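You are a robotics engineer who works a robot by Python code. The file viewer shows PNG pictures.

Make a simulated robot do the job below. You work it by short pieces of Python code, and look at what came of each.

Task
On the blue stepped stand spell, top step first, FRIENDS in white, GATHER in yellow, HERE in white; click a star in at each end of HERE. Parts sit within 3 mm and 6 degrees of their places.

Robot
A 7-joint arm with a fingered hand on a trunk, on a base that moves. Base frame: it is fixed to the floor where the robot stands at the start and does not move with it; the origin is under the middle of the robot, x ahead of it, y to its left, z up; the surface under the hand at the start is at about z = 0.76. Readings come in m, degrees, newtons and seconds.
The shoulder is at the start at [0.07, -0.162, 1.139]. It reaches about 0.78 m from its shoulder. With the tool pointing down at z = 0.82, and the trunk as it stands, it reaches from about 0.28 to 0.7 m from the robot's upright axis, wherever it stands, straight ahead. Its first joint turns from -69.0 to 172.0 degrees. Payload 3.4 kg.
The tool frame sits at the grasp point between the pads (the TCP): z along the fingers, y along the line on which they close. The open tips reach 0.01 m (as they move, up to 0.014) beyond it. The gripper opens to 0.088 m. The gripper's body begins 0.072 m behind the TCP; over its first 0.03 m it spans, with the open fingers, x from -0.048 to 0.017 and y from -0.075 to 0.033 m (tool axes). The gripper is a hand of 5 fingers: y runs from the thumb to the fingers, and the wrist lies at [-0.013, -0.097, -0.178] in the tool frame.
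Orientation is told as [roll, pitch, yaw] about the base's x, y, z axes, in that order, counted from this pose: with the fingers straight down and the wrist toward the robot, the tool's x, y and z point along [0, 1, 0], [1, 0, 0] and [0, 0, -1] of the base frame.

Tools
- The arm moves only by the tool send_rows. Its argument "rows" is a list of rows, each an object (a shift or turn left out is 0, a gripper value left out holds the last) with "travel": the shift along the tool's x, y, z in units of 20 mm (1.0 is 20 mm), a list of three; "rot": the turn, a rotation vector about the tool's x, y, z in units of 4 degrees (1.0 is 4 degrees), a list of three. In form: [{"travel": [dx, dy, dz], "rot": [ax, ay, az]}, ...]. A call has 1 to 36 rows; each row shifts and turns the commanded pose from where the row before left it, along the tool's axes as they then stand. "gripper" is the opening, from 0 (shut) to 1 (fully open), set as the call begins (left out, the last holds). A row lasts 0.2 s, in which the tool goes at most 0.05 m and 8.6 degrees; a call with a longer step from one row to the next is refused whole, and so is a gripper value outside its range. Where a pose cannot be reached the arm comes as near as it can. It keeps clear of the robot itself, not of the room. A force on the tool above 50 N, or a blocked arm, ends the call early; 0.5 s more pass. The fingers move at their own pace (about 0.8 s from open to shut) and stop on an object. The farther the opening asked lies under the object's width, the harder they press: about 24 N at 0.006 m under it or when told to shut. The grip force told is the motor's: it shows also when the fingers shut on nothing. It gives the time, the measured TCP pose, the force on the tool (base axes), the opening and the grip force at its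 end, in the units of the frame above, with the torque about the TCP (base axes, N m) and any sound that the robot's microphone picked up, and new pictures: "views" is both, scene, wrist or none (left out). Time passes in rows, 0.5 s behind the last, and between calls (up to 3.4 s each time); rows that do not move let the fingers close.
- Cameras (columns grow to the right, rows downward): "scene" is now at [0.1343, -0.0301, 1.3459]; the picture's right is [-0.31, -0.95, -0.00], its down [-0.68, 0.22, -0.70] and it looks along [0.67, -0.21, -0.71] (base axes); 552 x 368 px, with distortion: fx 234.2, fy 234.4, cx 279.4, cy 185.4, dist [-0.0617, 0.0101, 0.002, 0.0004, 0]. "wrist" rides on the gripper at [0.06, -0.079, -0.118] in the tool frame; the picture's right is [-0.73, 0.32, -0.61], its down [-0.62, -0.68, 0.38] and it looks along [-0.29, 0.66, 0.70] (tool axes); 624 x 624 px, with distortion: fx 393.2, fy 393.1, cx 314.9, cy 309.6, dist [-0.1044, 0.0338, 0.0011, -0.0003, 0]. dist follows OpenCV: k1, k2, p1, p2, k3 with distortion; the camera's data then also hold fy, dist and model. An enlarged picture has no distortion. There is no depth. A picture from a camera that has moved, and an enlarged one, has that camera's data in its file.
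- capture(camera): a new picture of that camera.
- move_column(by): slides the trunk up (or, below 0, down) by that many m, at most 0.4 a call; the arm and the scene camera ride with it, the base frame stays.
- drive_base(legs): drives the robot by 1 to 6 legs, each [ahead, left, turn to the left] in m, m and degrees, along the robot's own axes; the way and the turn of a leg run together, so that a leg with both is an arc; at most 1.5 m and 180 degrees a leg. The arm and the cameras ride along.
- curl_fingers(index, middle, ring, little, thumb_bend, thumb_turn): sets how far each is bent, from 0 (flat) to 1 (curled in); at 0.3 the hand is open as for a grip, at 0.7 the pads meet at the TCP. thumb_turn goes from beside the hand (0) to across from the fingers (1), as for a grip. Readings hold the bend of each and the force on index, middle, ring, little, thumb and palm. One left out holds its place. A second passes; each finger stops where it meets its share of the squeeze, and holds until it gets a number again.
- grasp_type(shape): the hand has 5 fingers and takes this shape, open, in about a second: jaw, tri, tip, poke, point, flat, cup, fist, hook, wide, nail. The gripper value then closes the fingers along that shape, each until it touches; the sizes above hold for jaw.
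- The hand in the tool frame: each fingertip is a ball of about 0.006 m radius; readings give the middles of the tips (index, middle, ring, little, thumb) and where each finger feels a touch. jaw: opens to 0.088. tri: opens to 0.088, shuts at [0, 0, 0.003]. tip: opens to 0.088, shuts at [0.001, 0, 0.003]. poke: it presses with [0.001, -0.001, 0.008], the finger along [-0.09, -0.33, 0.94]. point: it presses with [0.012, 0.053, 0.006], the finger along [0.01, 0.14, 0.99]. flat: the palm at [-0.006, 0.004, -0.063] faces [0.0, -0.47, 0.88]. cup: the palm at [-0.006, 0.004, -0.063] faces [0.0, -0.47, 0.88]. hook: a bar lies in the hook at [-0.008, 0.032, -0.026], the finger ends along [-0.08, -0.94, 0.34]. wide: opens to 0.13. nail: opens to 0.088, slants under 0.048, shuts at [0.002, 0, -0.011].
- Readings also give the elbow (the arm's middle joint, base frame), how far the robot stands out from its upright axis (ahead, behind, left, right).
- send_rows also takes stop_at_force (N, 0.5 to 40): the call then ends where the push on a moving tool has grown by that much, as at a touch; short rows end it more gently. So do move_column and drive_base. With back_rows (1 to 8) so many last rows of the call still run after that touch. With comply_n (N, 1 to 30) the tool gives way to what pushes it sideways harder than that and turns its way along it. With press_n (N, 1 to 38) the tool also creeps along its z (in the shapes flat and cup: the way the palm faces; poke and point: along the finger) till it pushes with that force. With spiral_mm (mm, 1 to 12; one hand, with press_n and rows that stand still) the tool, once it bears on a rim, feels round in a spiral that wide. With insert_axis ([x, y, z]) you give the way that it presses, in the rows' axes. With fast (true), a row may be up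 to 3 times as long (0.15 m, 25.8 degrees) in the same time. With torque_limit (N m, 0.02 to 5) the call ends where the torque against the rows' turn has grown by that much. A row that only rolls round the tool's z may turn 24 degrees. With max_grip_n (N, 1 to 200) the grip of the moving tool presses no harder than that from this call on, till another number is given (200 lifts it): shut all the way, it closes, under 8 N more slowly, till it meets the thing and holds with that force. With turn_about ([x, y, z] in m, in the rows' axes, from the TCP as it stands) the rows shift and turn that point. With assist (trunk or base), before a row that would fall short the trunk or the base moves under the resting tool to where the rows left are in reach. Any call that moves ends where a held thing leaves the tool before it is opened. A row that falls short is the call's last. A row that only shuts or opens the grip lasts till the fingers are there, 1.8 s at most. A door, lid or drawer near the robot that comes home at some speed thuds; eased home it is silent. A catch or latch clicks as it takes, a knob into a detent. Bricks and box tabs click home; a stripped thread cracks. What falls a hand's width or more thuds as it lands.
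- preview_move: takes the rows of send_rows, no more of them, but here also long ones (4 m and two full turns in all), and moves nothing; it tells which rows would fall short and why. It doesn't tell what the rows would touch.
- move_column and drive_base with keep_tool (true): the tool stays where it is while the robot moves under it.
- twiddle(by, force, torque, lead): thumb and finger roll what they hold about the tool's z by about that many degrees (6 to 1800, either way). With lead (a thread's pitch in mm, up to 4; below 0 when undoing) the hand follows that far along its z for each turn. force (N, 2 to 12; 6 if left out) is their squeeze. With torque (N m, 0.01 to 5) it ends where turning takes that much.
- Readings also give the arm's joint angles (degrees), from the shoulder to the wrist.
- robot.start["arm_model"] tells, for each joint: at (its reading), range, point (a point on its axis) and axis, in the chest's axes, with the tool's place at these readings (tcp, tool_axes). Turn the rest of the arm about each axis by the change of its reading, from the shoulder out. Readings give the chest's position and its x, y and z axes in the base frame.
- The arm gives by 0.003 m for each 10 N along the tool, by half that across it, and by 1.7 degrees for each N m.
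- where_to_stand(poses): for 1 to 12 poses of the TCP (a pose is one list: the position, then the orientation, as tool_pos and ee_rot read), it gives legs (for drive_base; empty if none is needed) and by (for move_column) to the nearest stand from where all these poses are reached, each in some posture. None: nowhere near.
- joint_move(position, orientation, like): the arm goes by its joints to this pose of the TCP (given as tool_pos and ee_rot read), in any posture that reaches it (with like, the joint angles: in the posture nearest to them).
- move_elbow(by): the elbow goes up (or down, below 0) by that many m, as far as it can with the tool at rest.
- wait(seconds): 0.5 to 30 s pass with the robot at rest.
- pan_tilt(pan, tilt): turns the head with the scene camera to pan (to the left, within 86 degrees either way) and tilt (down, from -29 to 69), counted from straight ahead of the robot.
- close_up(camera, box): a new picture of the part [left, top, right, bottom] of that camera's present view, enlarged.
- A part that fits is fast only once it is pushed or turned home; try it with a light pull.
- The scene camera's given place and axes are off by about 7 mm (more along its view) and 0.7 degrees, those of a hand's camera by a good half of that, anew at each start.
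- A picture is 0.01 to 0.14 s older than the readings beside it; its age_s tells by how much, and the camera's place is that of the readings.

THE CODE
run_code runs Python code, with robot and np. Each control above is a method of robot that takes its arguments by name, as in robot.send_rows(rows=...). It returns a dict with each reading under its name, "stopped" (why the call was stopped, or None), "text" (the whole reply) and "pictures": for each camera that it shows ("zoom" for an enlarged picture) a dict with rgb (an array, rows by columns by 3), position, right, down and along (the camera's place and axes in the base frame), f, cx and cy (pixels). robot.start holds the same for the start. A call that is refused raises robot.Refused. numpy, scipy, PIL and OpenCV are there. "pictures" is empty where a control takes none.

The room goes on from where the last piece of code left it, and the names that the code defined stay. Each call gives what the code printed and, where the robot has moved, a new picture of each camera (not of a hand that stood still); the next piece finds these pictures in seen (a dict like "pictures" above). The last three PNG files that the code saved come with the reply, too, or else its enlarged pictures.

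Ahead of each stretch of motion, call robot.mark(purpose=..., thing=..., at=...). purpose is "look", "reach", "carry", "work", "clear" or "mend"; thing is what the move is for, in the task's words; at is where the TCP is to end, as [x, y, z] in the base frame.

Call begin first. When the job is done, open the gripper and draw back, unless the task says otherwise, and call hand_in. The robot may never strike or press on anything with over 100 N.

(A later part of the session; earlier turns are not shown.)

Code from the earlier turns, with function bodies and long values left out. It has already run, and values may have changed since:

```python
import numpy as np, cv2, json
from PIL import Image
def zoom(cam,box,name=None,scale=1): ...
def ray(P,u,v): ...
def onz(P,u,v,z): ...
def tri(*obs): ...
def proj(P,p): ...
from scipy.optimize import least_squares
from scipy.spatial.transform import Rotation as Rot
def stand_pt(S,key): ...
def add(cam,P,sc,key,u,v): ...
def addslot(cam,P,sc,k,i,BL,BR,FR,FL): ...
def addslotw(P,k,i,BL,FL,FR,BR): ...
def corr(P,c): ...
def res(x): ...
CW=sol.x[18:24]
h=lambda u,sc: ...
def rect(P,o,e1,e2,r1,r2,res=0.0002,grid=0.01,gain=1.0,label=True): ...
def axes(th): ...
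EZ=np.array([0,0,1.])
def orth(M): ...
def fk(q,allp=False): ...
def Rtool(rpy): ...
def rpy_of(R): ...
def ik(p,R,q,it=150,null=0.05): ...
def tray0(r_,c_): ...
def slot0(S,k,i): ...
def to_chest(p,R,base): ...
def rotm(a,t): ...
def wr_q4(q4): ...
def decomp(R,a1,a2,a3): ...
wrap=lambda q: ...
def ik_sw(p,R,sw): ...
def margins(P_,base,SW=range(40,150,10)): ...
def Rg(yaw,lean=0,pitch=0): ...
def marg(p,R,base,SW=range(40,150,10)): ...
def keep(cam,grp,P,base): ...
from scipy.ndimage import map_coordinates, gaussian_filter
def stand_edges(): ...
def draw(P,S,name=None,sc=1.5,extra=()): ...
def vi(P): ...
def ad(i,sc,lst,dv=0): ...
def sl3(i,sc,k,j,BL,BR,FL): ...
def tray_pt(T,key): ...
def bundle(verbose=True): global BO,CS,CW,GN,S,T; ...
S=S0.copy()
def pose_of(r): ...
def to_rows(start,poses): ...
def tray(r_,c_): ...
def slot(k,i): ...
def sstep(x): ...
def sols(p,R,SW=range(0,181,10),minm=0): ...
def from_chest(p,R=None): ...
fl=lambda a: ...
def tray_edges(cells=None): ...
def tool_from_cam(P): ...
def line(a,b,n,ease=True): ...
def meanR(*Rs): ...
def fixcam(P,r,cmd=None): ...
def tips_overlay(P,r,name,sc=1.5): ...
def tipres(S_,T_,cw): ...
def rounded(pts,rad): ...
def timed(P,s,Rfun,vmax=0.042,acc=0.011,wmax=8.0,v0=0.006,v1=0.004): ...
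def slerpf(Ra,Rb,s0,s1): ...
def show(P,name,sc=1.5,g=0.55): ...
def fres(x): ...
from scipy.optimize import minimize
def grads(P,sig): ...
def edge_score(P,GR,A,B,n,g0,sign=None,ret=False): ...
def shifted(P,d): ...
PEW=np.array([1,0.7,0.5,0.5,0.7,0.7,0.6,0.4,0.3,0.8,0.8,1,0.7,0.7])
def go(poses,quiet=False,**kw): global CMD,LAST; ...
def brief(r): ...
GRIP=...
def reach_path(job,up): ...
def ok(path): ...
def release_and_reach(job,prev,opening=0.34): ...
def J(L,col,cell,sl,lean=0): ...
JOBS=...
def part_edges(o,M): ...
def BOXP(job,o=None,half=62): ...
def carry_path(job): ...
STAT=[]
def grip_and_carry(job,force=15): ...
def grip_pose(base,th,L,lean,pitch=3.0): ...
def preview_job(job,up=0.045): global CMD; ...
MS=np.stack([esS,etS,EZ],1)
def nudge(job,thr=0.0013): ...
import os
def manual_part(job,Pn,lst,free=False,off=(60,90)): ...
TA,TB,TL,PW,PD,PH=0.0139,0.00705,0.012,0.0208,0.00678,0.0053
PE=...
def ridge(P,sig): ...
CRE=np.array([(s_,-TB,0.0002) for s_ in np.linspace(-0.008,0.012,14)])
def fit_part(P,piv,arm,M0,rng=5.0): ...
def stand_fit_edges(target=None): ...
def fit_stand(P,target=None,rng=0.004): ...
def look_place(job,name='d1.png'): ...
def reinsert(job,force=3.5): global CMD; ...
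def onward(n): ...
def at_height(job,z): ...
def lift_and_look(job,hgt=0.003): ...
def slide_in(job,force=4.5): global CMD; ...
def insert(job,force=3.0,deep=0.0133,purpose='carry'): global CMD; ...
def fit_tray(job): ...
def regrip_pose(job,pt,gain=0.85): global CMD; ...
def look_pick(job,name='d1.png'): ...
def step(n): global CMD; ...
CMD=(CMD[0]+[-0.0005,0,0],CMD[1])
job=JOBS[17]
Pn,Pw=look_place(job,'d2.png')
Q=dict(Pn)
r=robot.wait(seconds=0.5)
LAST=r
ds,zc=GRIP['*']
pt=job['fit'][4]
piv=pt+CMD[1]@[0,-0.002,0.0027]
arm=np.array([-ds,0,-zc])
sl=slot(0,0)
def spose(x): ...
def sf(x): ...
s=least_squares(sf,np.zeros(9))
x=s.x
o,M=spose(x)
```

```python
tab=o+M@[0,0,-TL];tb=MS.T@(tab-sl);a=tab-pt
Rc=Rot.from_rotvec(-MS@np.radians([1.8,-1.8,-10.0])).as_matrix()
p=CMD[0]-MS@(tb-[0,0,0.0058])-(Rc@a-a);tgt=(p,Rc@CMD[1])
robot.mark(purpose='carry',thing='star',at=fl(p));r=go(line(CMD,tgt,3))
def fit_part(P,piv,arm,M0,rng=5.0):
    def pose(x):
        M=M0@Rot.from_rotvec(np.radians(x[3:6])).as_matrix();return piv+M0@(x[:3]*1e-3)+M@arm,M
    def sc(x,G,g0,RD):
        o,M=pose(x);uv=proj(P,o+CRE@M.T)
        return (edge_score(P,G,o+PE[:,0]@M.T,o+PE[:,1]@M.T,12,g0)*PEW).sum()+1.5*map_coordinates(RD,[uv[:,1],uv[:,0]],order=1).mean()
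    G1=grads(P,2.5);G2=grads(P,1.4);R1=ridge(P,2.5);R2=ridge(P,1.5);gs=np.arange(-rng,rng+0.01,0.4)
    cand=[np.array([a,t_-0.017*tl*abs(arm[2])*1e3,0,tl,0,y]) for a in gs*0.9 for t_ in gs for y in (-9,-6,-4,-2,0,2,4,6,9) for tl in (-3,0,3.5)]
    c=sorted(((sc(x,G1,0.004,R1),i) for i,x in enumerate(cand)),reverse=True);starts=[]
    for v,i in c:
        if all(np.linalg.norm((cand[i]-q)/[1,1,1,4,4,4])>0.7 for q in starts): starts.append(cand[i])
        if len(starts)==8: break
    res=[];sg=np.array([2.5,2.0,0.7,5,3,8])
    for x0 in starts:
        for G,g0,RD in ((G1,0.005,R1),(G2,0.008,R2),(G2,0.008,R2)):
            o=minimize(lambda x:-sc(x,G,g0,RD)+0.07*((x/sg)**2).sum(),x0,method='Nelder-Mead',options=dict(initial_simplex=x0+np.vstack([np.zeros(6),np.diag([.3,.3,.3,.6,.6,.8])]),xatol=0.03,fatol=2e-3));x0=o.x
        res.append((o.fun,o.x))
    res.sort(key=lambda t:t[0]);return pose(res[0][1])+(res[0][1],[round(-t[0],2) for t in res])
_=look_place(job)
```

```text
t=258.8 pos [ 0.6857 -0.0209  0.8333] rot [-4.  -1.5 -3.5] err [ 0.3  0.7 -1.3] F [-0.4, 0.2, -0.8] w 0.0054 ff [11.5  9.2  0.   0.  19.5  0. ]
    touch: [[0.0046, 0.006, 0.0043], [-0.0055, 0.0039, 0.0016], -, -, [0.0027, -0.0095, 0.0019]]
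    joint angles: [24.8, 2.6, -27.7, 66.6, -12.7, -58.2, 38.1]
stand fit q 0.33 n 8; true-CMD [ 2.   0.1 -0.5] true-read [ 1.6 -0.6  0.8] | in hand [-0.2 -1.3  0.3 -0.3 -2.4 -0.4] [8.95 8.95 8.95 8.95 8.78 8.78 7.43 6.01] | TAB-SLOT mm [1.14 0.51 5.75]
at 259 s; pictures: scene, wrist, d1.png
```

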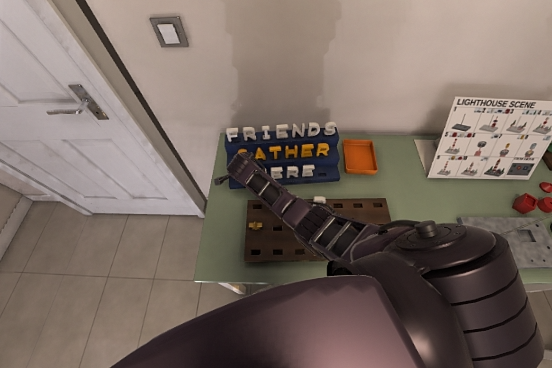

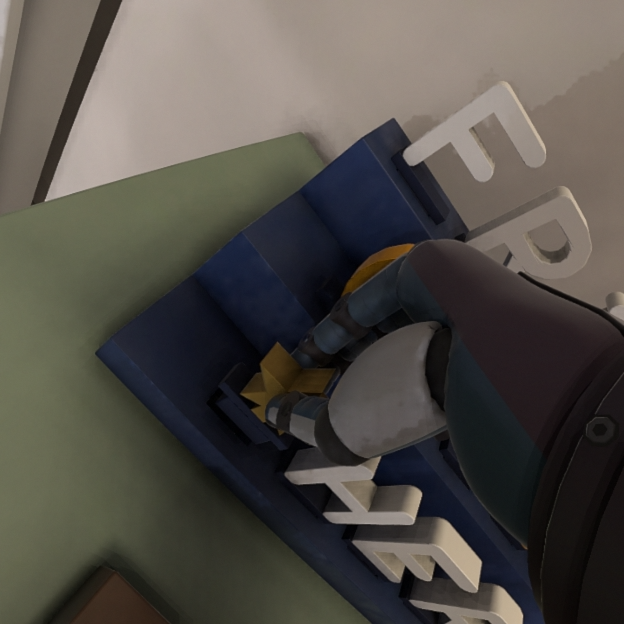

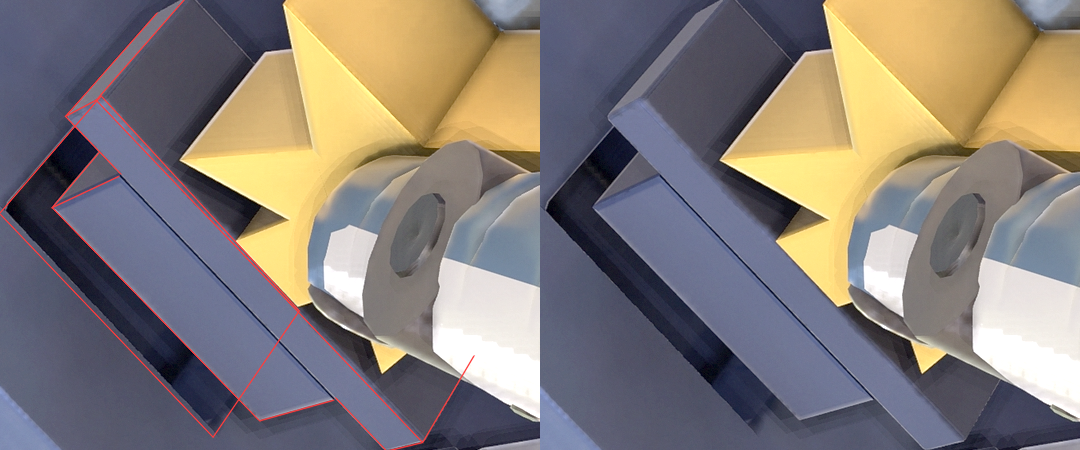

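```python
at_height(job,job['fit'][0][2]-0.0004);f=job['fit'];job['fit']=(f[0]-[0,0.0003,0],)+f[1:]
good=insert(job,force=3.5);print(LAST['text'].split('head pan')[1])
```

```text
tab at known height [1.28 0.74 5.35]
t=260.3 pos [ 0.6843 -0.0199  0.8305] rot [-3.  -1.4 -3.5] err [-0.8  1.   0. ] F [-0.7, 0.2, 1.8] w 0.0065 ff [13.   5.1  0.   0.1 18.7  0.1]
    touch: [[0.0054, 0.0065, 0.0036], [-0.0095, 0.0011, 0.0003], -, -, [0.0043, -0.009, 0.002]]
    joint angles: [24.9, 3.5, -29.1, 66.1, -11.5, -56.9, 39.8]
    stopped in row 5: the force on the tool changed by as much as was asked; the commanded pose now lies on the row's line, as far along as the tool got
depth mm -1.7
stand fit q 0.13 n 7; true-CMD [ 5.8 -3.7  0. ] true-read [ 6.6 -4.7  0. ] | in hand [ 0.9 -0.7  0.2 -4.9 -0.7  1.7] [8.46 8.42 8.35 8.34 8.34 8.33 8.26 6.02] | TAB-SLOT mm [3.21 2.14 2.21]
, tilt: [-22.0, 59.9]
stopped in row 5: the force on the tool changed by as much as was asked; the commanded pose now lies on the row's line, as far along as the tool got
at 260 s; pictures: scene, wrist, d1.png
```

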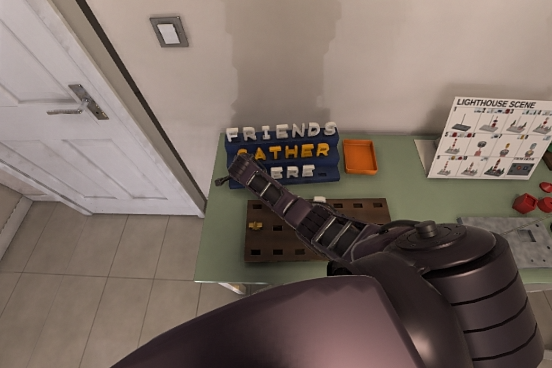

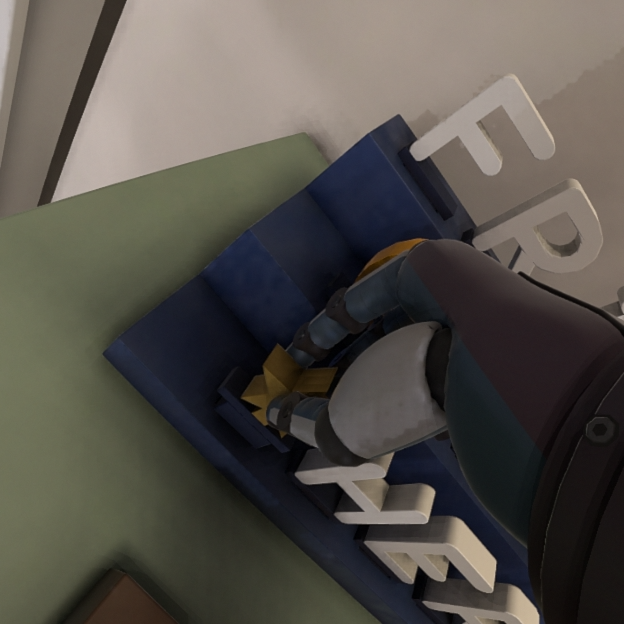

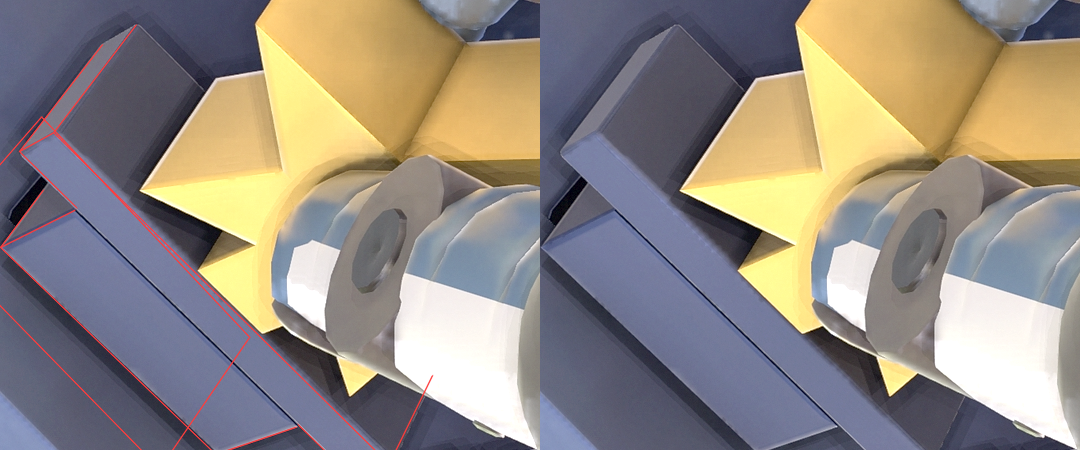

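```python
print(LAST['fingertips'],LAST['bend'])
def outer_edges():
    A=[];B=[]
    for k in range(3):
        for sd in (-1,1):
            a,b=stand_pt(S,('c',k,sd,0)),stand_pt(S,('c',k,sd,1))
            if k<2: A+=[a,(a+b)/2];B+=[(a+b)/2,b]
    for key in [(('c',0,-1,0),('c',0,1,0)),(('low',-1),('low',1)),(('c',1,-1,0),('c',1,1,0)),(('c',0,-1,1),('c',0,1,1))]:
        a,b=stand_pt(S,key[0]),stand_pt(S,key[1]);n=12
        for i in range(n): A.append(a+(b-a)*i/n);B.append(a+(b-a)*(i+1)/n)
    return np.array(A),np.array(B)
def fit_stand(P,target=None,rng=0.004):
    def vis(A,B):
        H,W=P['rgb'].shape[:2];okk=np.ones(len(A),bool)
        for X in (A,B):
            uv=proj(P,X);okk&=(uv[:,0]>4)&(uv[:,0]<W-5)&(uv[:,1]>4)&(uv[:,1]<H-5)&((X-P['position'])@P['along']>0.05)
        return okk
    A,B,w=stand_fit_edges(target);k=vis(A,B);A,B,w=A[k],B[k],w[k]
    A2,B2=outer_edges();k=vis(A2,B2);A2,B2=A2[k],B2[k]
    sc=lambda d,G,g0:(edge_score(P,G,A-d,B-d,9,g0,sign=1)*w).sum()+0.8*edge_score(P,G,A2-d,B2-d,9,g0).sum()
    G1=grads(P,2.0);gs=np.arange(-rng,rng+1e-6,0.0005);best=max((MS@[a,b,0] for a in gs for b in gs),key=lambda d:sc(d,G1,0.05))
    G2=grads(P,1.1)
    o=minimize(lambda x:-sc(x*1e-3,G2,0.15)+0.08*(x[2]/1.0)**2,best*1e3,method='Nelder-Mead',options=dict(initial_simplex=best*1e3+np.vstack([np.zeros(3),0.4*np.eye(3)]),xatol=0.02,fatol=1e-4))
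    return o.x*1e-3,-o.fun/(w.sum()+0.8*len(A2)),len(A)+len(A2)
def look_place(job,name='d1.png',wide=None):
    r=LAST;ds,zc=GRIP[job['L']];sl=slot(*job['slot'])
    Pw=corr(fixcam(zoom('wrist',[40,200,464,624]),r,CMD),CW);d,q,n=fit_stand(Pw,job['slot'])
    if wide: draw(shifted(Pw,d),S,wide,1.3,list(zip(*outer_edges())))
    Pn=fixcam(zoom('wrist',BOXP(job,sl+EZ*0.003,60)),r,CMD);pt,Rt=tool_from_cam(Pn);pt=pt+d;Pn=shifted(corr(Pn,CW),d)
    o,M,x,scs=fit_part(Pn,pt+Rt@[0,-0.002,0.0027],np.array([-ds,0,-zc]),MS)
    tb=MS.T@(o+M@[0,0,-TL]-sl);job['fit']=(tb,x,o,M,pt);job['Pn']=Pn;STAT.append((job['name'],CMD[0],pose_of(r)[0],pt,tb,x))
    print('stand fit q %.2f n %d; true-CMD'%(q,n),((pt-CMD[0])*1e3).round(1),'true-read',((pt-pose_of(r)[0])*1e3).round(1),'| in hand',x.round(1),np.array(scs[:3]),'| TAB-SLOT mm',(tb*1e3).round(2))
    Q=dict(Pn);Q['rgb']=(255*np.clip(Pn['rgb']/150.,0,1)).astype(np.uint8)
    a=draw(Q,S,None,1,part_edges(o,M));b=(255*(Q['rgb']/255.)**0.7).astype(np.uint8)
    Image.fromarray(np.hstack([a[40:540,60:600],b[40:540,60:600]])).save(name);return Pn,Pw
_=look_place(job,wide='d2.png')
```

```text
[[0.0051, 0.0085, 0.0041], [-0.0121, 0.0046, 0.0004], [-0.0208, -0.0043, -0.0551], [-0.0313, -0.0043, -0.0589], [0.0051, -0.0123, 0.0019]] [0.65, 0.71, 1.0, 1.0, 0.64, 0.99]
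stand fit q 0.16 n 34; true-CMD [0.5 0.8 0.2] true-read [ 1.3 -0.2  0.2] | in hand [ 0.8 -1.2  0.8 -4.4 -0.6  2.2] [8.63 8.63 8.63] | TAB-SLOT mm [-0.15 -4.23  2.91]
at 260 s; pictures: d2.png, d1.png
```

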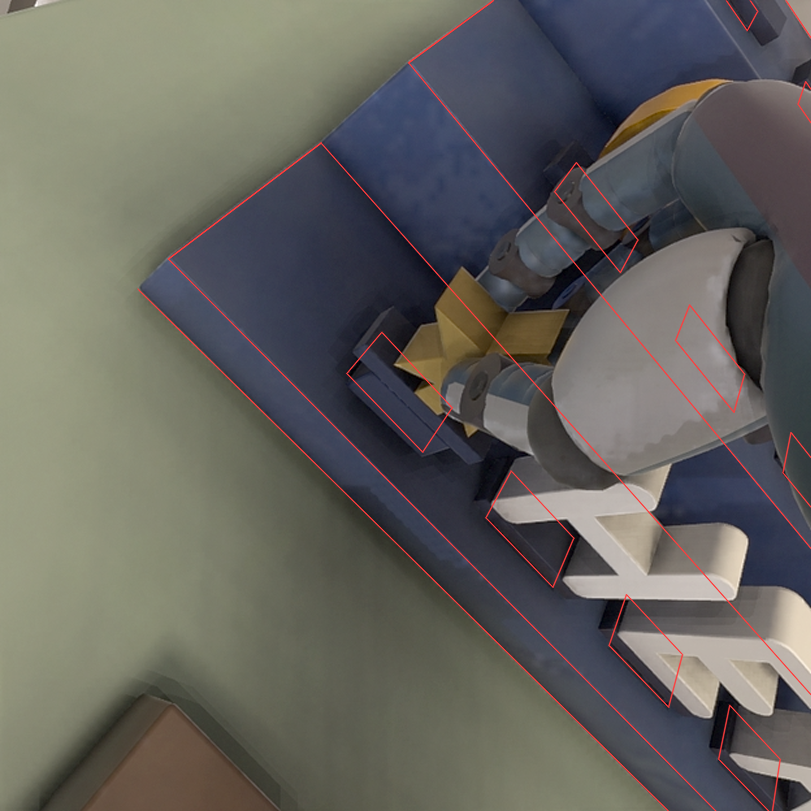

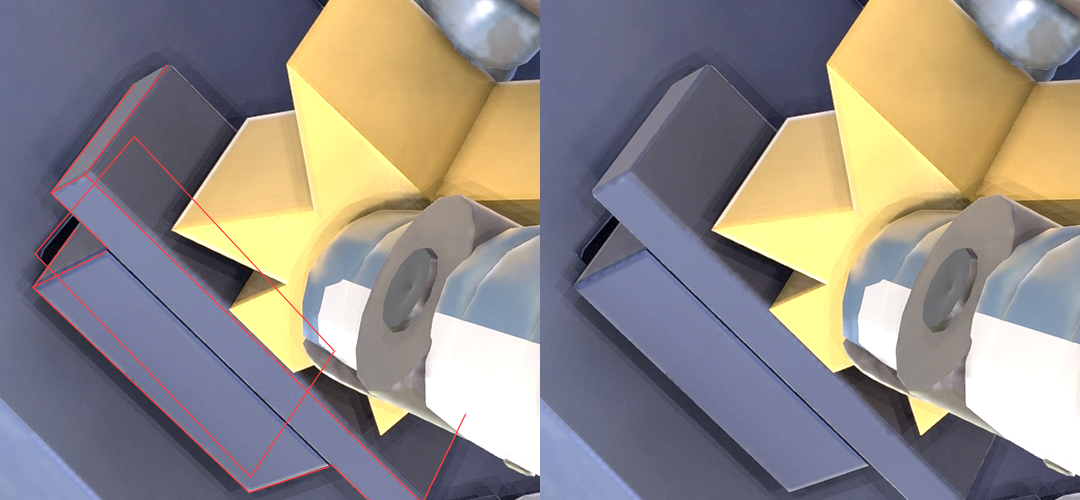

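```python
at_height(job,0.0006)
tb,x,o,M,pt=job['fit'];tab=o+M@[0,0,-TL];a=tab-pt
Rc=Rot.from_rotvec(-MS@np.radians(x[3:6]*[0.85,0.3,0.6])).as_matrix()
base=CMD[0]-MS@[tb[0],tb[1],0]-(Rc@a-a);R=Rc@CMD[1]
robot.mark(purpose='mend',thing='star',at=fl(base+EZ*0.003))
r=go([(CMD[0]+EZ*0.002,CMD[1]),(base+EZ*0.003,R)],max_grip_n=12);print(r['fingertips'],r['gripper_force'])
_=look_place(job)
```

```text
tab at known height [ 0.63 -2.96  0.6 ]
t=261.2 pos [ 0.6836 -0.0199  0.8315] rot [-3.5 -5.2 -4.8] err [-1.7  0.7 -2.2] F [0.4, 0.5, -0.4] w 0.0068 ff [ 7.1  5.9  0.   0.1 13.1  0.1]
    touch: [[0.0077, 0.0035, 0.0025], [-0.0076, 0.0062, 0.003], -, -, [-0.0016, -0.0087, 0.0021]]
    joint angles: [23.1, 3.1, -29.3, 67.6, -16.8, -55.5, 43.7]
[[0.0082, 0.0063, 0.0033], [-0.0057, 0.0111, 0.0042], [-0.0208, -0.0043, -0.0551], [-0.0313, -0.0043, -0.0589], [-0.0022, -0.0111, 0.0017]] 12.1
stand fit q 0.17 n 35; true-CMD [-0.4 -1.4 -0.6] true-read [ 1.3 -2.1  1.6] | in hand [-0.8 -1.8 -0.4 -1.2  0.  10.8] [2.61 2.55 2.49] | TAB-SLOT mm [-0.18 -2.7   3.88]
at 261 s; pictures: scene, wrist, d1.png
```

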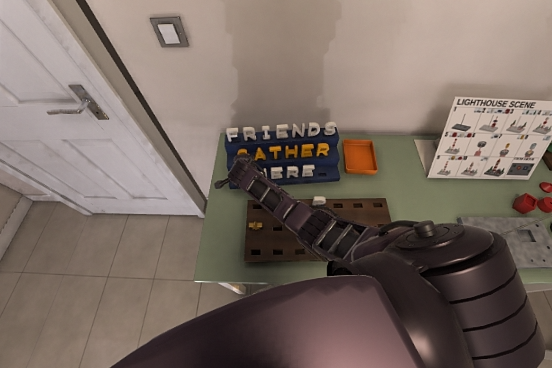

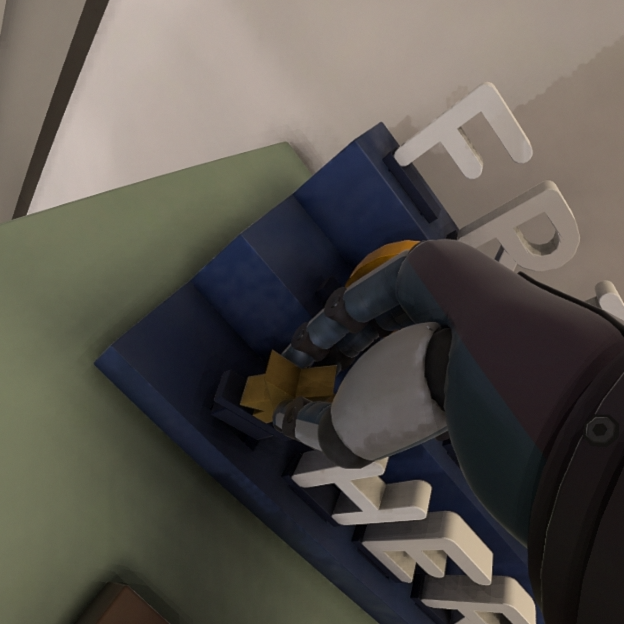

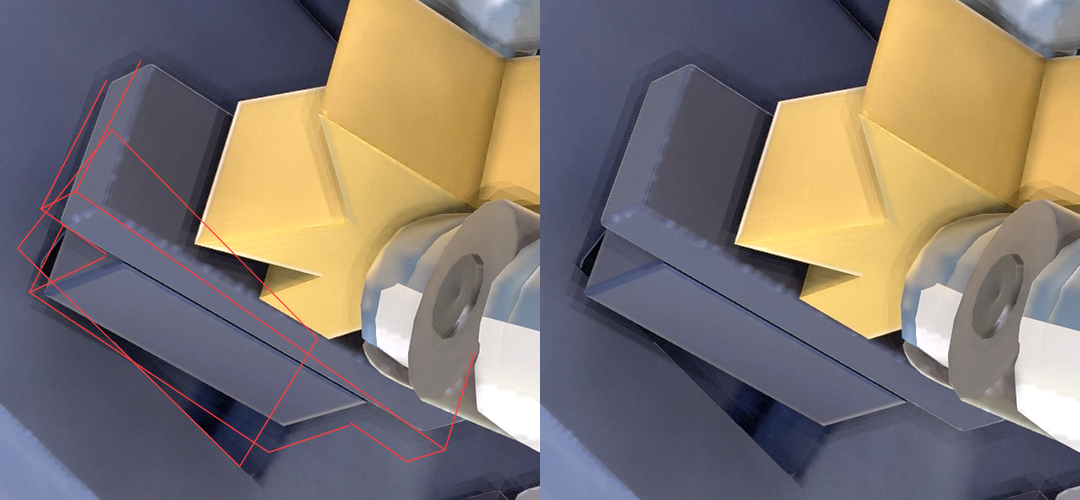

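```python
r=robot.wait(seconds=0.5);LAST=r;brief(r);print(r['fingertips'])
Pn0=fixcam(zoom('wrist',[190,345,310,465]),r,CMD);Pw0=fixcam(zoom('wrist',[70,200,330,460]),r,CMD)
Q=dict(Pn0);Q['rgb']=(255*np.clip(Pn0['rgb']/130.,0,1)).astype(np.uint8);show(Q,'d1.png',1.5,0.7)
Q=dict(Pw0);Q['rgb']=(255*np.clip(Pw0['rgb']/150.,0,1)).astype(np.uint8);show(Q,'d2.png',1.5,0.7)
```

```text
t=261.7 pos [ 0.6841 -0.0201  0.8315] rot [-3.5 -5.2 -4.7] err [-1.2  0.5 -2.2] F [-0.6, 0.6, -0.1] w 0.0068 ff [ 6.8  4.9  0.   0.  11.6  0. ]
    mean force: [-0.17, 0.02, -0.12]
    touch: [[0.0076, 0.0043, 0.0027], [-0.0081, 0.006, 0.0032], -, -, [-0.0009, -0.0086, 0.0013]]
    joint angles: [23.2, 3.1, -29.3, 67.5, -16.8, -55.5, 43.7]
[[0.0066, 0.0062, 0.0034], [-0.0073, 0.0091, 0.0043], [-0.0208, -0.0043, -0.0551], [-0.0313, -0.0043, -0.0589], [-0.0014, -0.0134, 0.0021]]
at 262 s; pictures: scene, wrist, d1.png, d2.png
```

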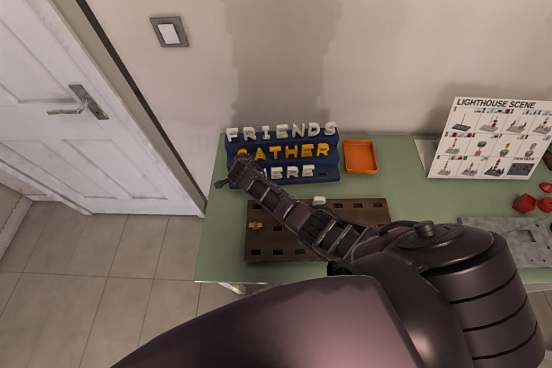

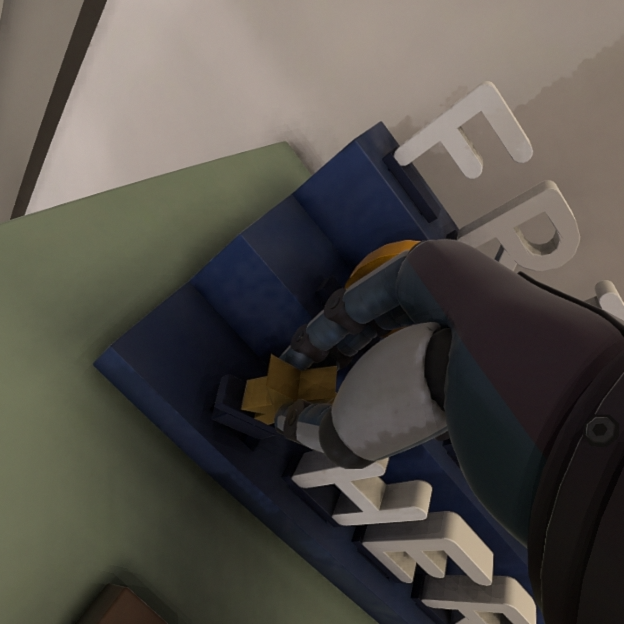

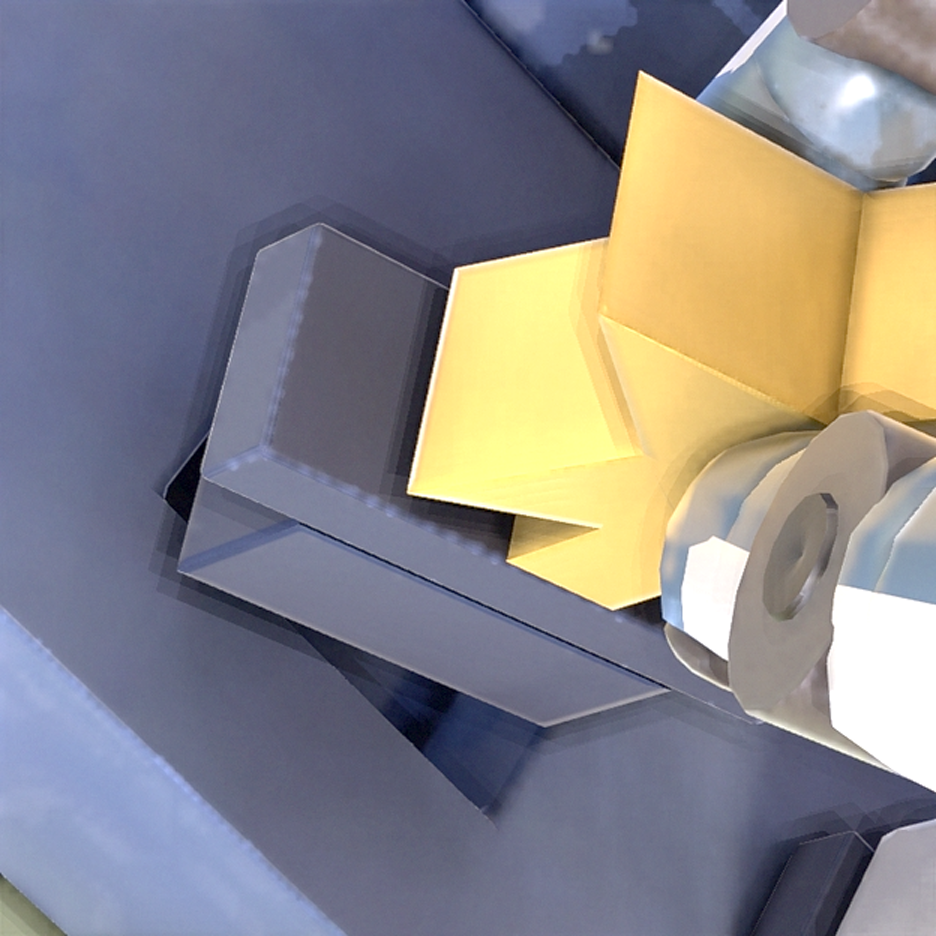

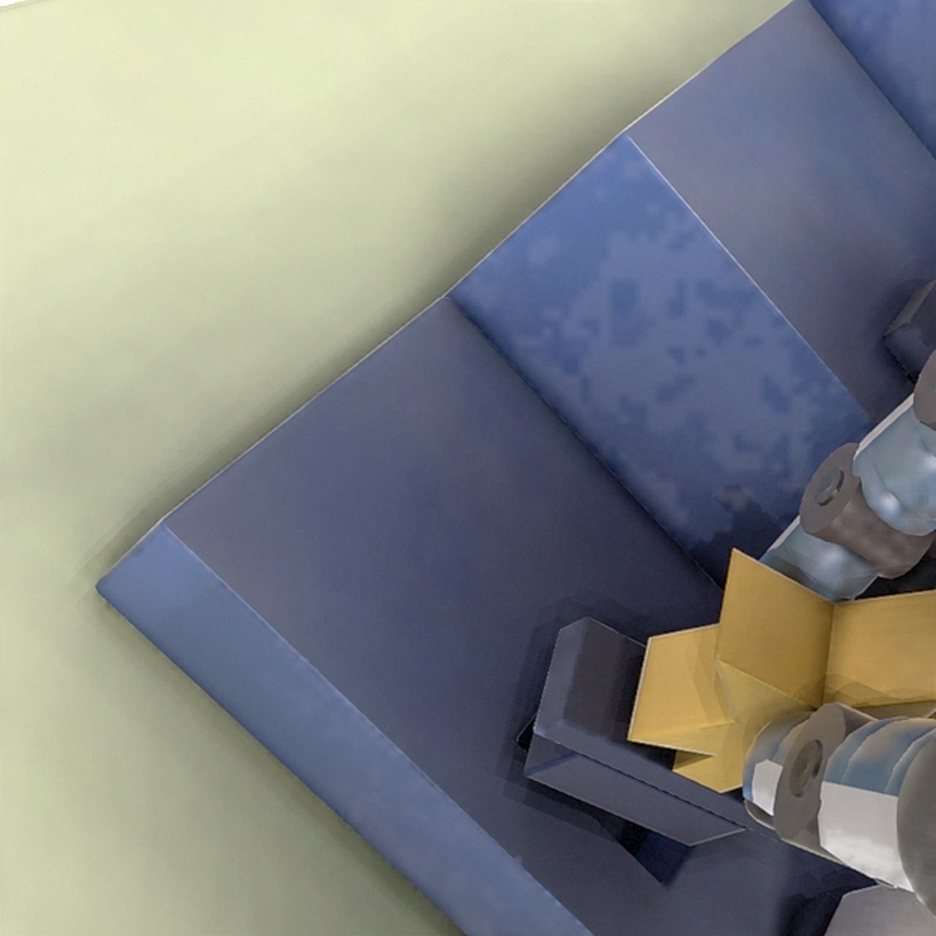

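```python
Pn1=fixcam(zoom('wrist',[190,345,310,465]),r,CMD)
def gshift(A,B,box):
    a=A['rgb'][box[1]:box[3],box[0]:box[2]].mean(2).astype(np.float32);b=B['rgb'][box[1]:box[3],box[0]:box[2]].mean(2).astype(np.float32)
    return np.round(cv2.phaseCorrelate(a,b,cv2.createHanningWindow(a.shape[::-1],cv2.CV_32F))[0],1)
print('drift px',gshift(Pn0,Pn1,(230,130,400,400)),gshift(Pn0,Pn1,(300,430,430,530)))
def cam_from(pts):
    "camera shift from hand-marked stand points: (picture, key, uv at 1.5x)"
    def f(d): return np.r_[np.concatenate([(proj(shifted(corr(P,CW),d),stand_pt(S,k))[0]-h(np.array(uv,float),1.5))*np.linalg.norm(stand_pt(S,k)-P['position'])/P['f']/0.0002 for P,k,uv in pts]),d/0.002]
    s=least_squares(f,np.zeros(3),x_scale=0.001);print('cam shift',(s.x*1e3).round(1),'res',s.fun[:-3].round(1));return s.x
d=cam_from([(Pw0,('c',0,-1,0),(162,521)),(Pw0,('c',0,-1,1),(446,295)),(Pw0,('c',1,-1,0),(625,131)),(Pw0,('low',-1),(96,587)),(Pn0,('s',0,0,-1,0),(159,495)),(Pn0,('s',0,0,1,0),(489,816))])
Pn=shifted(corr(Pn0,CW),d);pt=tool_from_cam(Pn0)[0]+d;piv=pt+CMD[1]@[0,-0.002,0.0027]
def star_fit(K):
    def sf(x):
        o,M=spose(x)
        return np.r_[np.concatenate([(proj(Pn,o+M@p)[0]-h(np.array(uv,float),1.5))/(1.3 if p[2]<=PH and abs(p[0])>0.013 else 3) for p,uv in K]),x/[3,2,1.5,8,5,30]]
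    s=least_squares(sf,np.zeros(6));x=s.x;o,M=spose(x);print(x.round(2),s.fun[:-6].round(1))
    print('tab bottom',MS.T@(o+M@[0,0,-TL]-sl)*1e3,'corners z',[round((o+M@[a*TA,b*TB,-TL]-sl)[2]*1e3,1) for a,b in [(-1,-1),(1,-1),(1,1),(-1,1)]]);return x,o,M
x,o,M=star_fit([((-PW,PD,PH),(321,223)),((-PW,PD,0),(257,251)),((-PW,-PD,PH),(266,449)),((-PW,-PD,0),(200,475)),((-TA,-TB,-TL),(177,572)),((TA,-TB,-TL),(545,727)),((-TA,-TB,0),(298,522)),((TA,-TB,0),(669,690)),
((-0.0208,-0.0065,0.032),(601,315)),((-0.0208,0.0065,0.032),(639,71)),((-0.0129,-0.0065,0.0077),(408,494)),((-0.0129,0.0065,0.0077),(455,267)),((-0.009,-0.0065,0.0225),(645,456)),((-0.004,-0.0065,0.0053),(508,560)),((0.004,-0.0065,0.0053),(614,610))])
print('true-CMD',(pt-CMD[0])*1e3)
```

```text
drift px [0. 0.] [0.5 0. ]
cam shift [1.  0.7 0.1] res [-0.4  1.2  1.7 -0.7 -0.2  1.2 -1.5  0.3 -0.  -2.   0.6 -0.3]
[ 1.68 -0.27  0.44 -1.97  3.96 22.69] [-1.8 -0.   1.6 -0.9 -2.3  0.7  1.1 -0.6 -0.7 -0.3 -1.7  0.2  2.8  1.3  1.8  0.2 -0.4 -0.7  0.3  1.7 -0.1 -1.  -0.3  1.4  0.4 -1.1 -0.8 -0.6 -0.7 -0.8]
tab bottom [-2.4484 -2.0613  4.4947] corners z [np.float64(5.7), np.float64(3.6), np.float64(3.3), np.float64(5.4)]
true-CMD [ 0.2288  0.7204 -0.9946]
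at 262 s; pictures: 497_zoom.png
```

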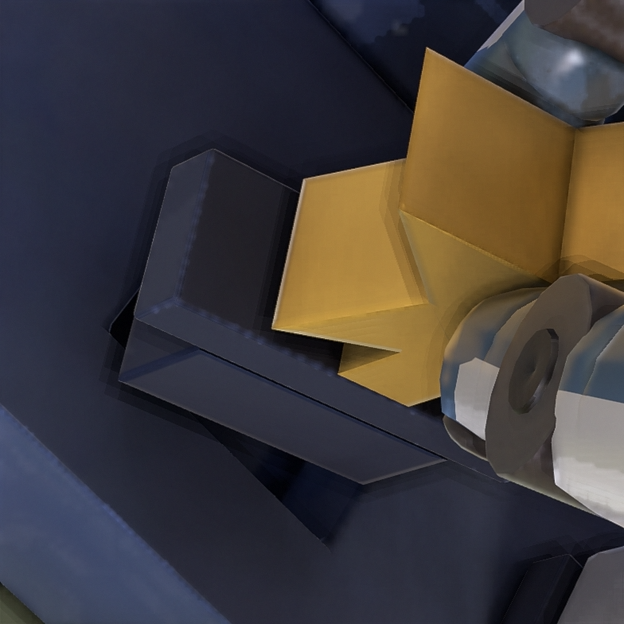

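```python
tab=o+M@[0,0,-TL];tb=MS.T@(tab-sl);a=tab-pt
Rc=Rot.from_rotvec(-MS@np.radians([-1.2,3.0,22.0])).as_matrix()
p=CMD[0]-MS@(tb-[-0.0005,-0.0008,0.0058])-(Rc@a-a);tgt=(p,Rc@CMD[1])
path=line(CMD,tgt,4)
if ok(path):
    robot.mark(purpose='mend',thing='star',at=fl(p));r=go(path);print(r['fingertips']);_=look_place(job,wide='d2.png')
```

```text
4 rows: every row is in reach
t=263.0 pos [ 0.6847 -0.0216  0.834 ] rot [ -6.5  -6.7 -26.1] err [-0.8  0.1 -1.1] F [0.1, -0.4, 0.0] w 0.0070 ff [ 7.   4.6  0.   0.  11.8  0.1]
    touch: [[0.0073, 0.0037, 0.0032], [-0.0078, 0.0051, 0.0024], -, -, [-0.0002, -0.0088, 0.0035]]
    joint angles: [29.0, -2.6, -34.0, 56.3, -29.7, -68.8, 69.3]
[[0.0066, 0.0062, 0.0034], [-0.0074, 0.0096, 0.0034], [-0.0208, -0.0043, -0.0551], [-0.0313, -0.0043, -0.0589], [-0.0014, -0.0134, 0.0021]]
stand fit q 0.23 n 45; true-CMD [ 0.8 -0.3 -1. ] true-read [ 1.6 -0.4  0.1] | in hand [ 0.6 -1.5 -0.2  2.7 -0.7 -6.6] [8.32 8.27 7.99] | TAB-SLOT mm [0.9  1.66 5.15]
at 263 s; pictures: scene, wrist, d2.png, d1.png
```

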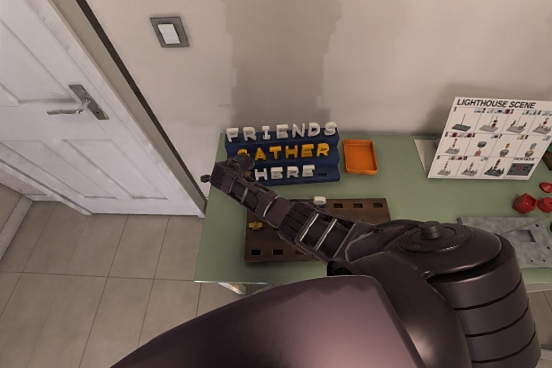

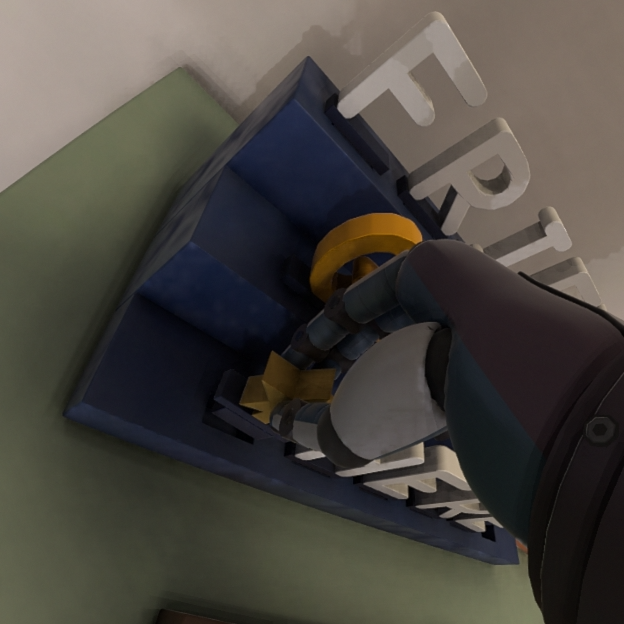

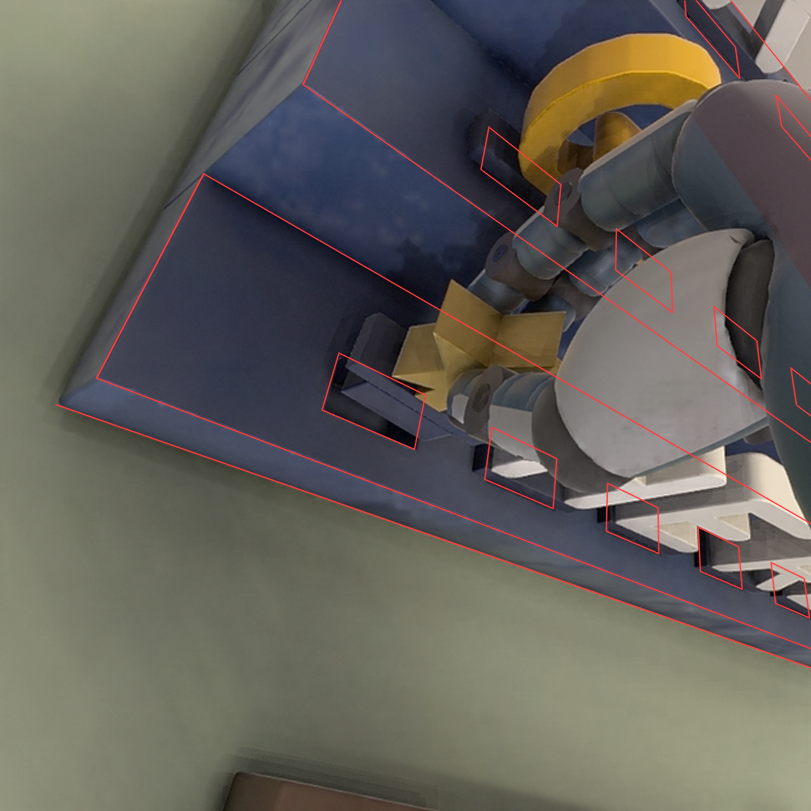

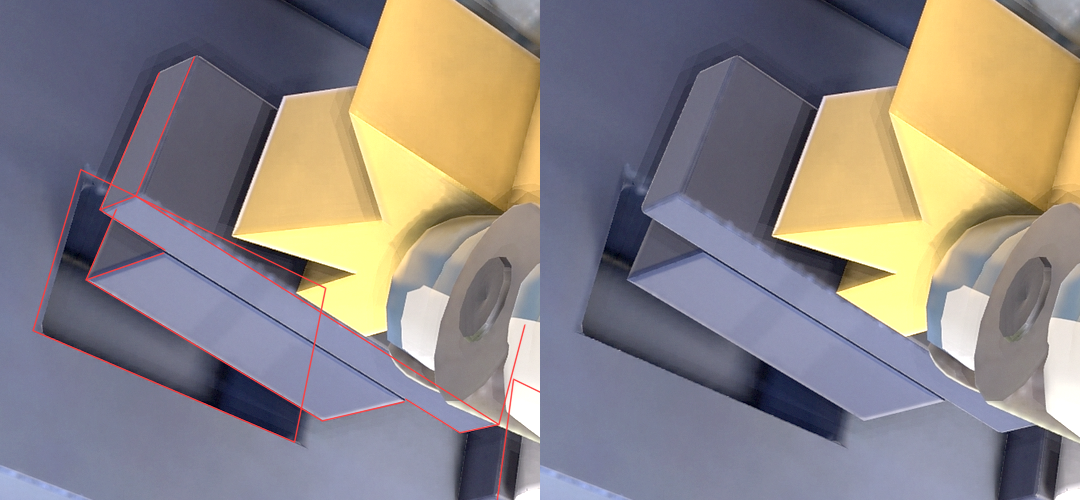

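```python
for k in range(2):
    r=robot.wait(seconds=2.0);LAST=r;print(r['finger forces'],np.array(r['fingertips'])[[0,1,4]].ravel());_=look_place(job)
```

```text
[7.8, 4.3, 0.0, 0.1, 12.1, 0.0] [ 0.0077  0.007   0.0041 -0.0074  0.0096  0.0034  0.0011 -0.0133  0.0023]
stand fit q 0.23 n 45; true-CMD [ 0.5 -0.7 -0.7] true-read [ 1.4 -0.9  0.3] | in hand [ -0.5  -1.2  -0.2   2.2  -1.5 -10.4] [7.97 7.66 7.66] | TAB-SLOT mm [0.87 1.35 5.44]
[7.6, 4.8, 0.1, 0.0, 12.5, 0.0] [ 0.0077  0.007   0.0041 -0.0074  0.0096  0.0034 -0.0005 -0.0128  0.0021]
stand fit q 0.23 n 45; true-CMD [ 0.7 -0.6 -1. ] true-read [ 1.6 -0.9  0. ] | in hand [-0.1 -1.3 -0.3  2.3 -1.6 -9.8] [8.14 8.13 7.87] | TAB-SLOT mm [1.16 1.49 5.05]
at 267 s; pictures: scene, wrist, d1.png
```

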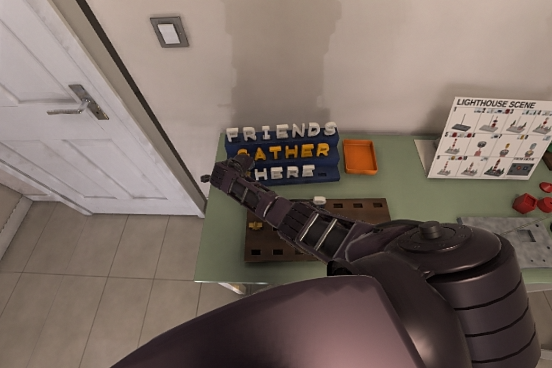

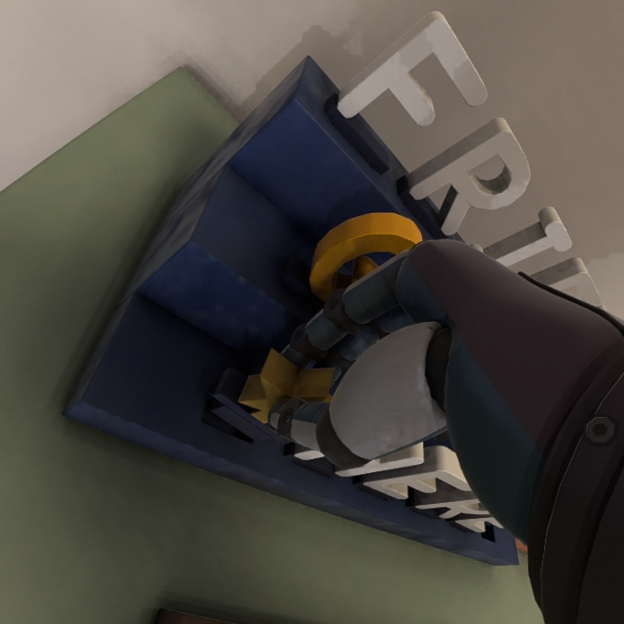

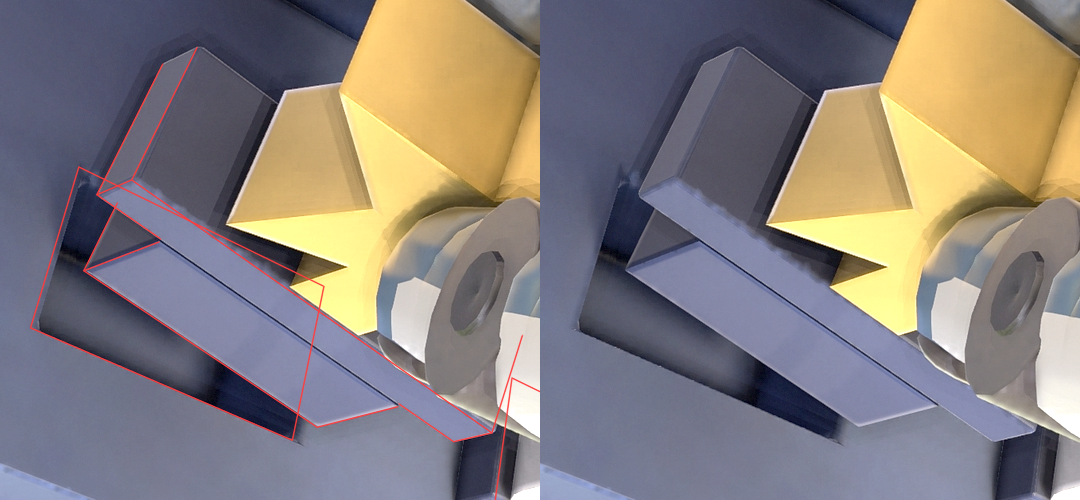

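```python
tb,x,o,M,pt=job['fit'];tab=o+M@[0,0,-TL];a=tab-pt
Rc=Rot.from_rotvec(-MS@np.radians([1.2,-0.8,-10.0])).as_matrix()
p=CMD[0]-MS@(tb-[0.0005,0,0.004])-(Rc@a-a);tgt=(p,Rc@CMD[1])
robot.mark(purpose='mend',thing='star',at=fl(p));r=go(line(CMD,tgt,3)+[tgt]*2);_=look_place(job)
```

```text
t=268.0 pos [ 0.6842 -0.0199  0.8338] rot [ -6.   -5.4 -16.3] err [-0.7  1.2 -0.2] F [-0.5, 0.8, -0.4] w 0.0067 ff [ 7.6  4.7  0.   0.  12.5  0.1]
    mean force: [-0.33, 0.22, 0.05]
    touch: [[0.008, 0.0042, 0.0036], [-0.0078, 0.0057, 0.003], -, -, [0.0009, -0.0095, 0.003]]
    joint angles: [27.0, 1.0, -34.8, 62.1, -23.6, -64.1, 59.7]
stand fit q 0.22 n 43; true-CMD [ 0.4  0.8 -0.5] true-read [ 1.1 -0.4 -0.3] | in hand [-0.1 -1.6  0.   1.7 -0.9  0.2] [7.84 7.78 7.55] | TAB-SLOT mm [-0.88 -0.5   4.76]
at 268 s; pictures: scene, wrist, d1.png
```

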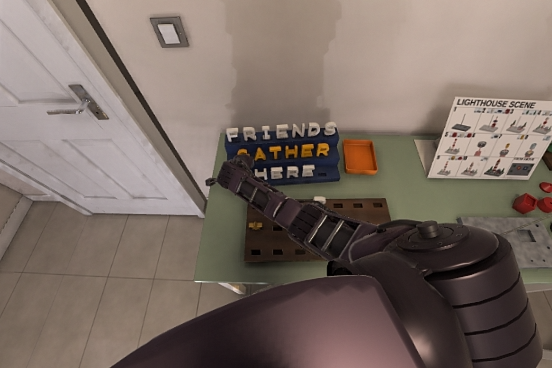

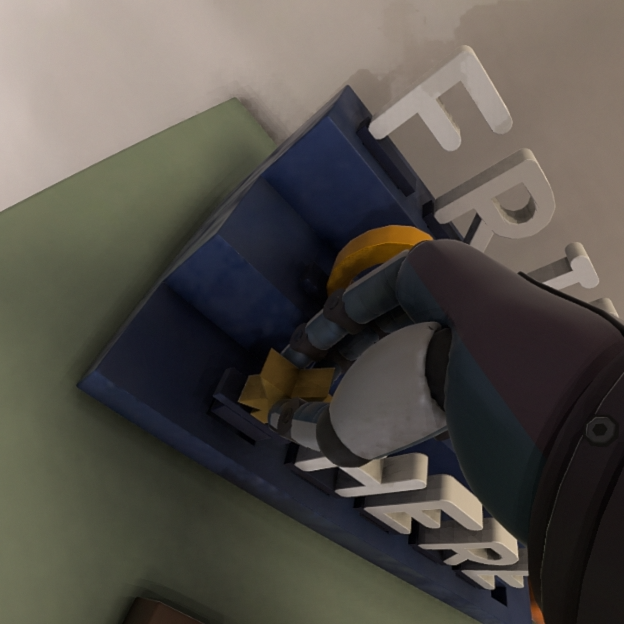

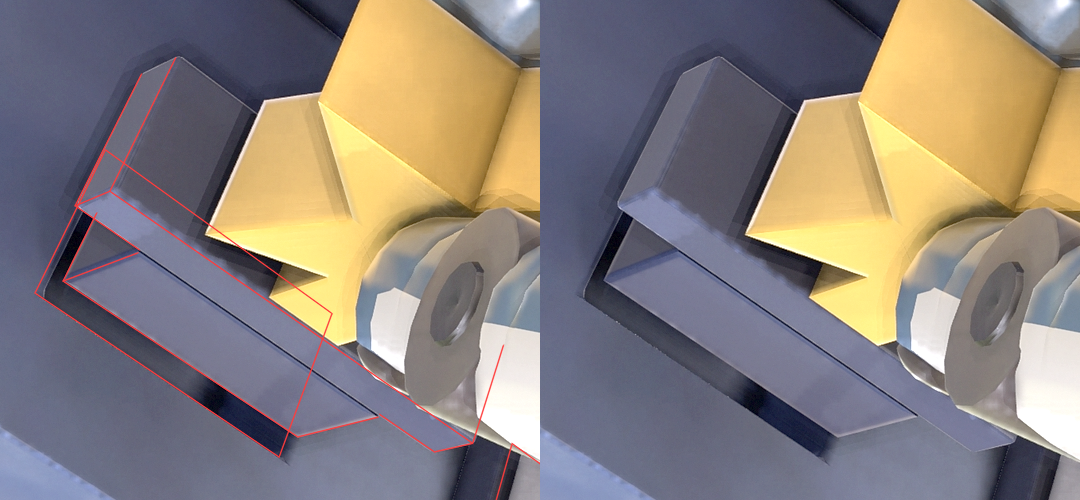

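```python
f=job['fit'];job['fit']=(f[0]-[0.0003,0,0],f[1]*0)+f[2:]
c_before=CMD;good=insert(job,force=3.5,purpose='mend');print(LAST['text'].split('head pan')[1])
```

```text
t=269.9 pos [ 0.6841 -0.0221  0.8186] rot [ -5.9  -5.4 -16.4] err [-1.   0.3  0. ] F [1.8, 1.8, -0.7] w 0.0066 ff [ 7.8  5.   0.1  0.  12.   0.1]
    touch: [[0.0076, 0.0039, 0.0035], [-0.0083, 0.0051, 0.003], -, -, [0.0013, -0.0095, 0.0025]]
    joint angles: [27.3, 0.4, -34.8, 57.7, -24.7, -60.8, 61.6]
    heard: snap
    stopped in row 6: the force on the tool changed by as much as was asked; the commanded pose now lies on the row's line, as far along as the tool got
depth mm 10.2
, tilt: [-22.0, 59.9]
heard: snap
stopped in row 6: the force on the tool changed by as much as was asked; the commanded pose now lies on the row's line, as far along as the tool got
at 270 s; pictures: scene, wrist, d0.png
```

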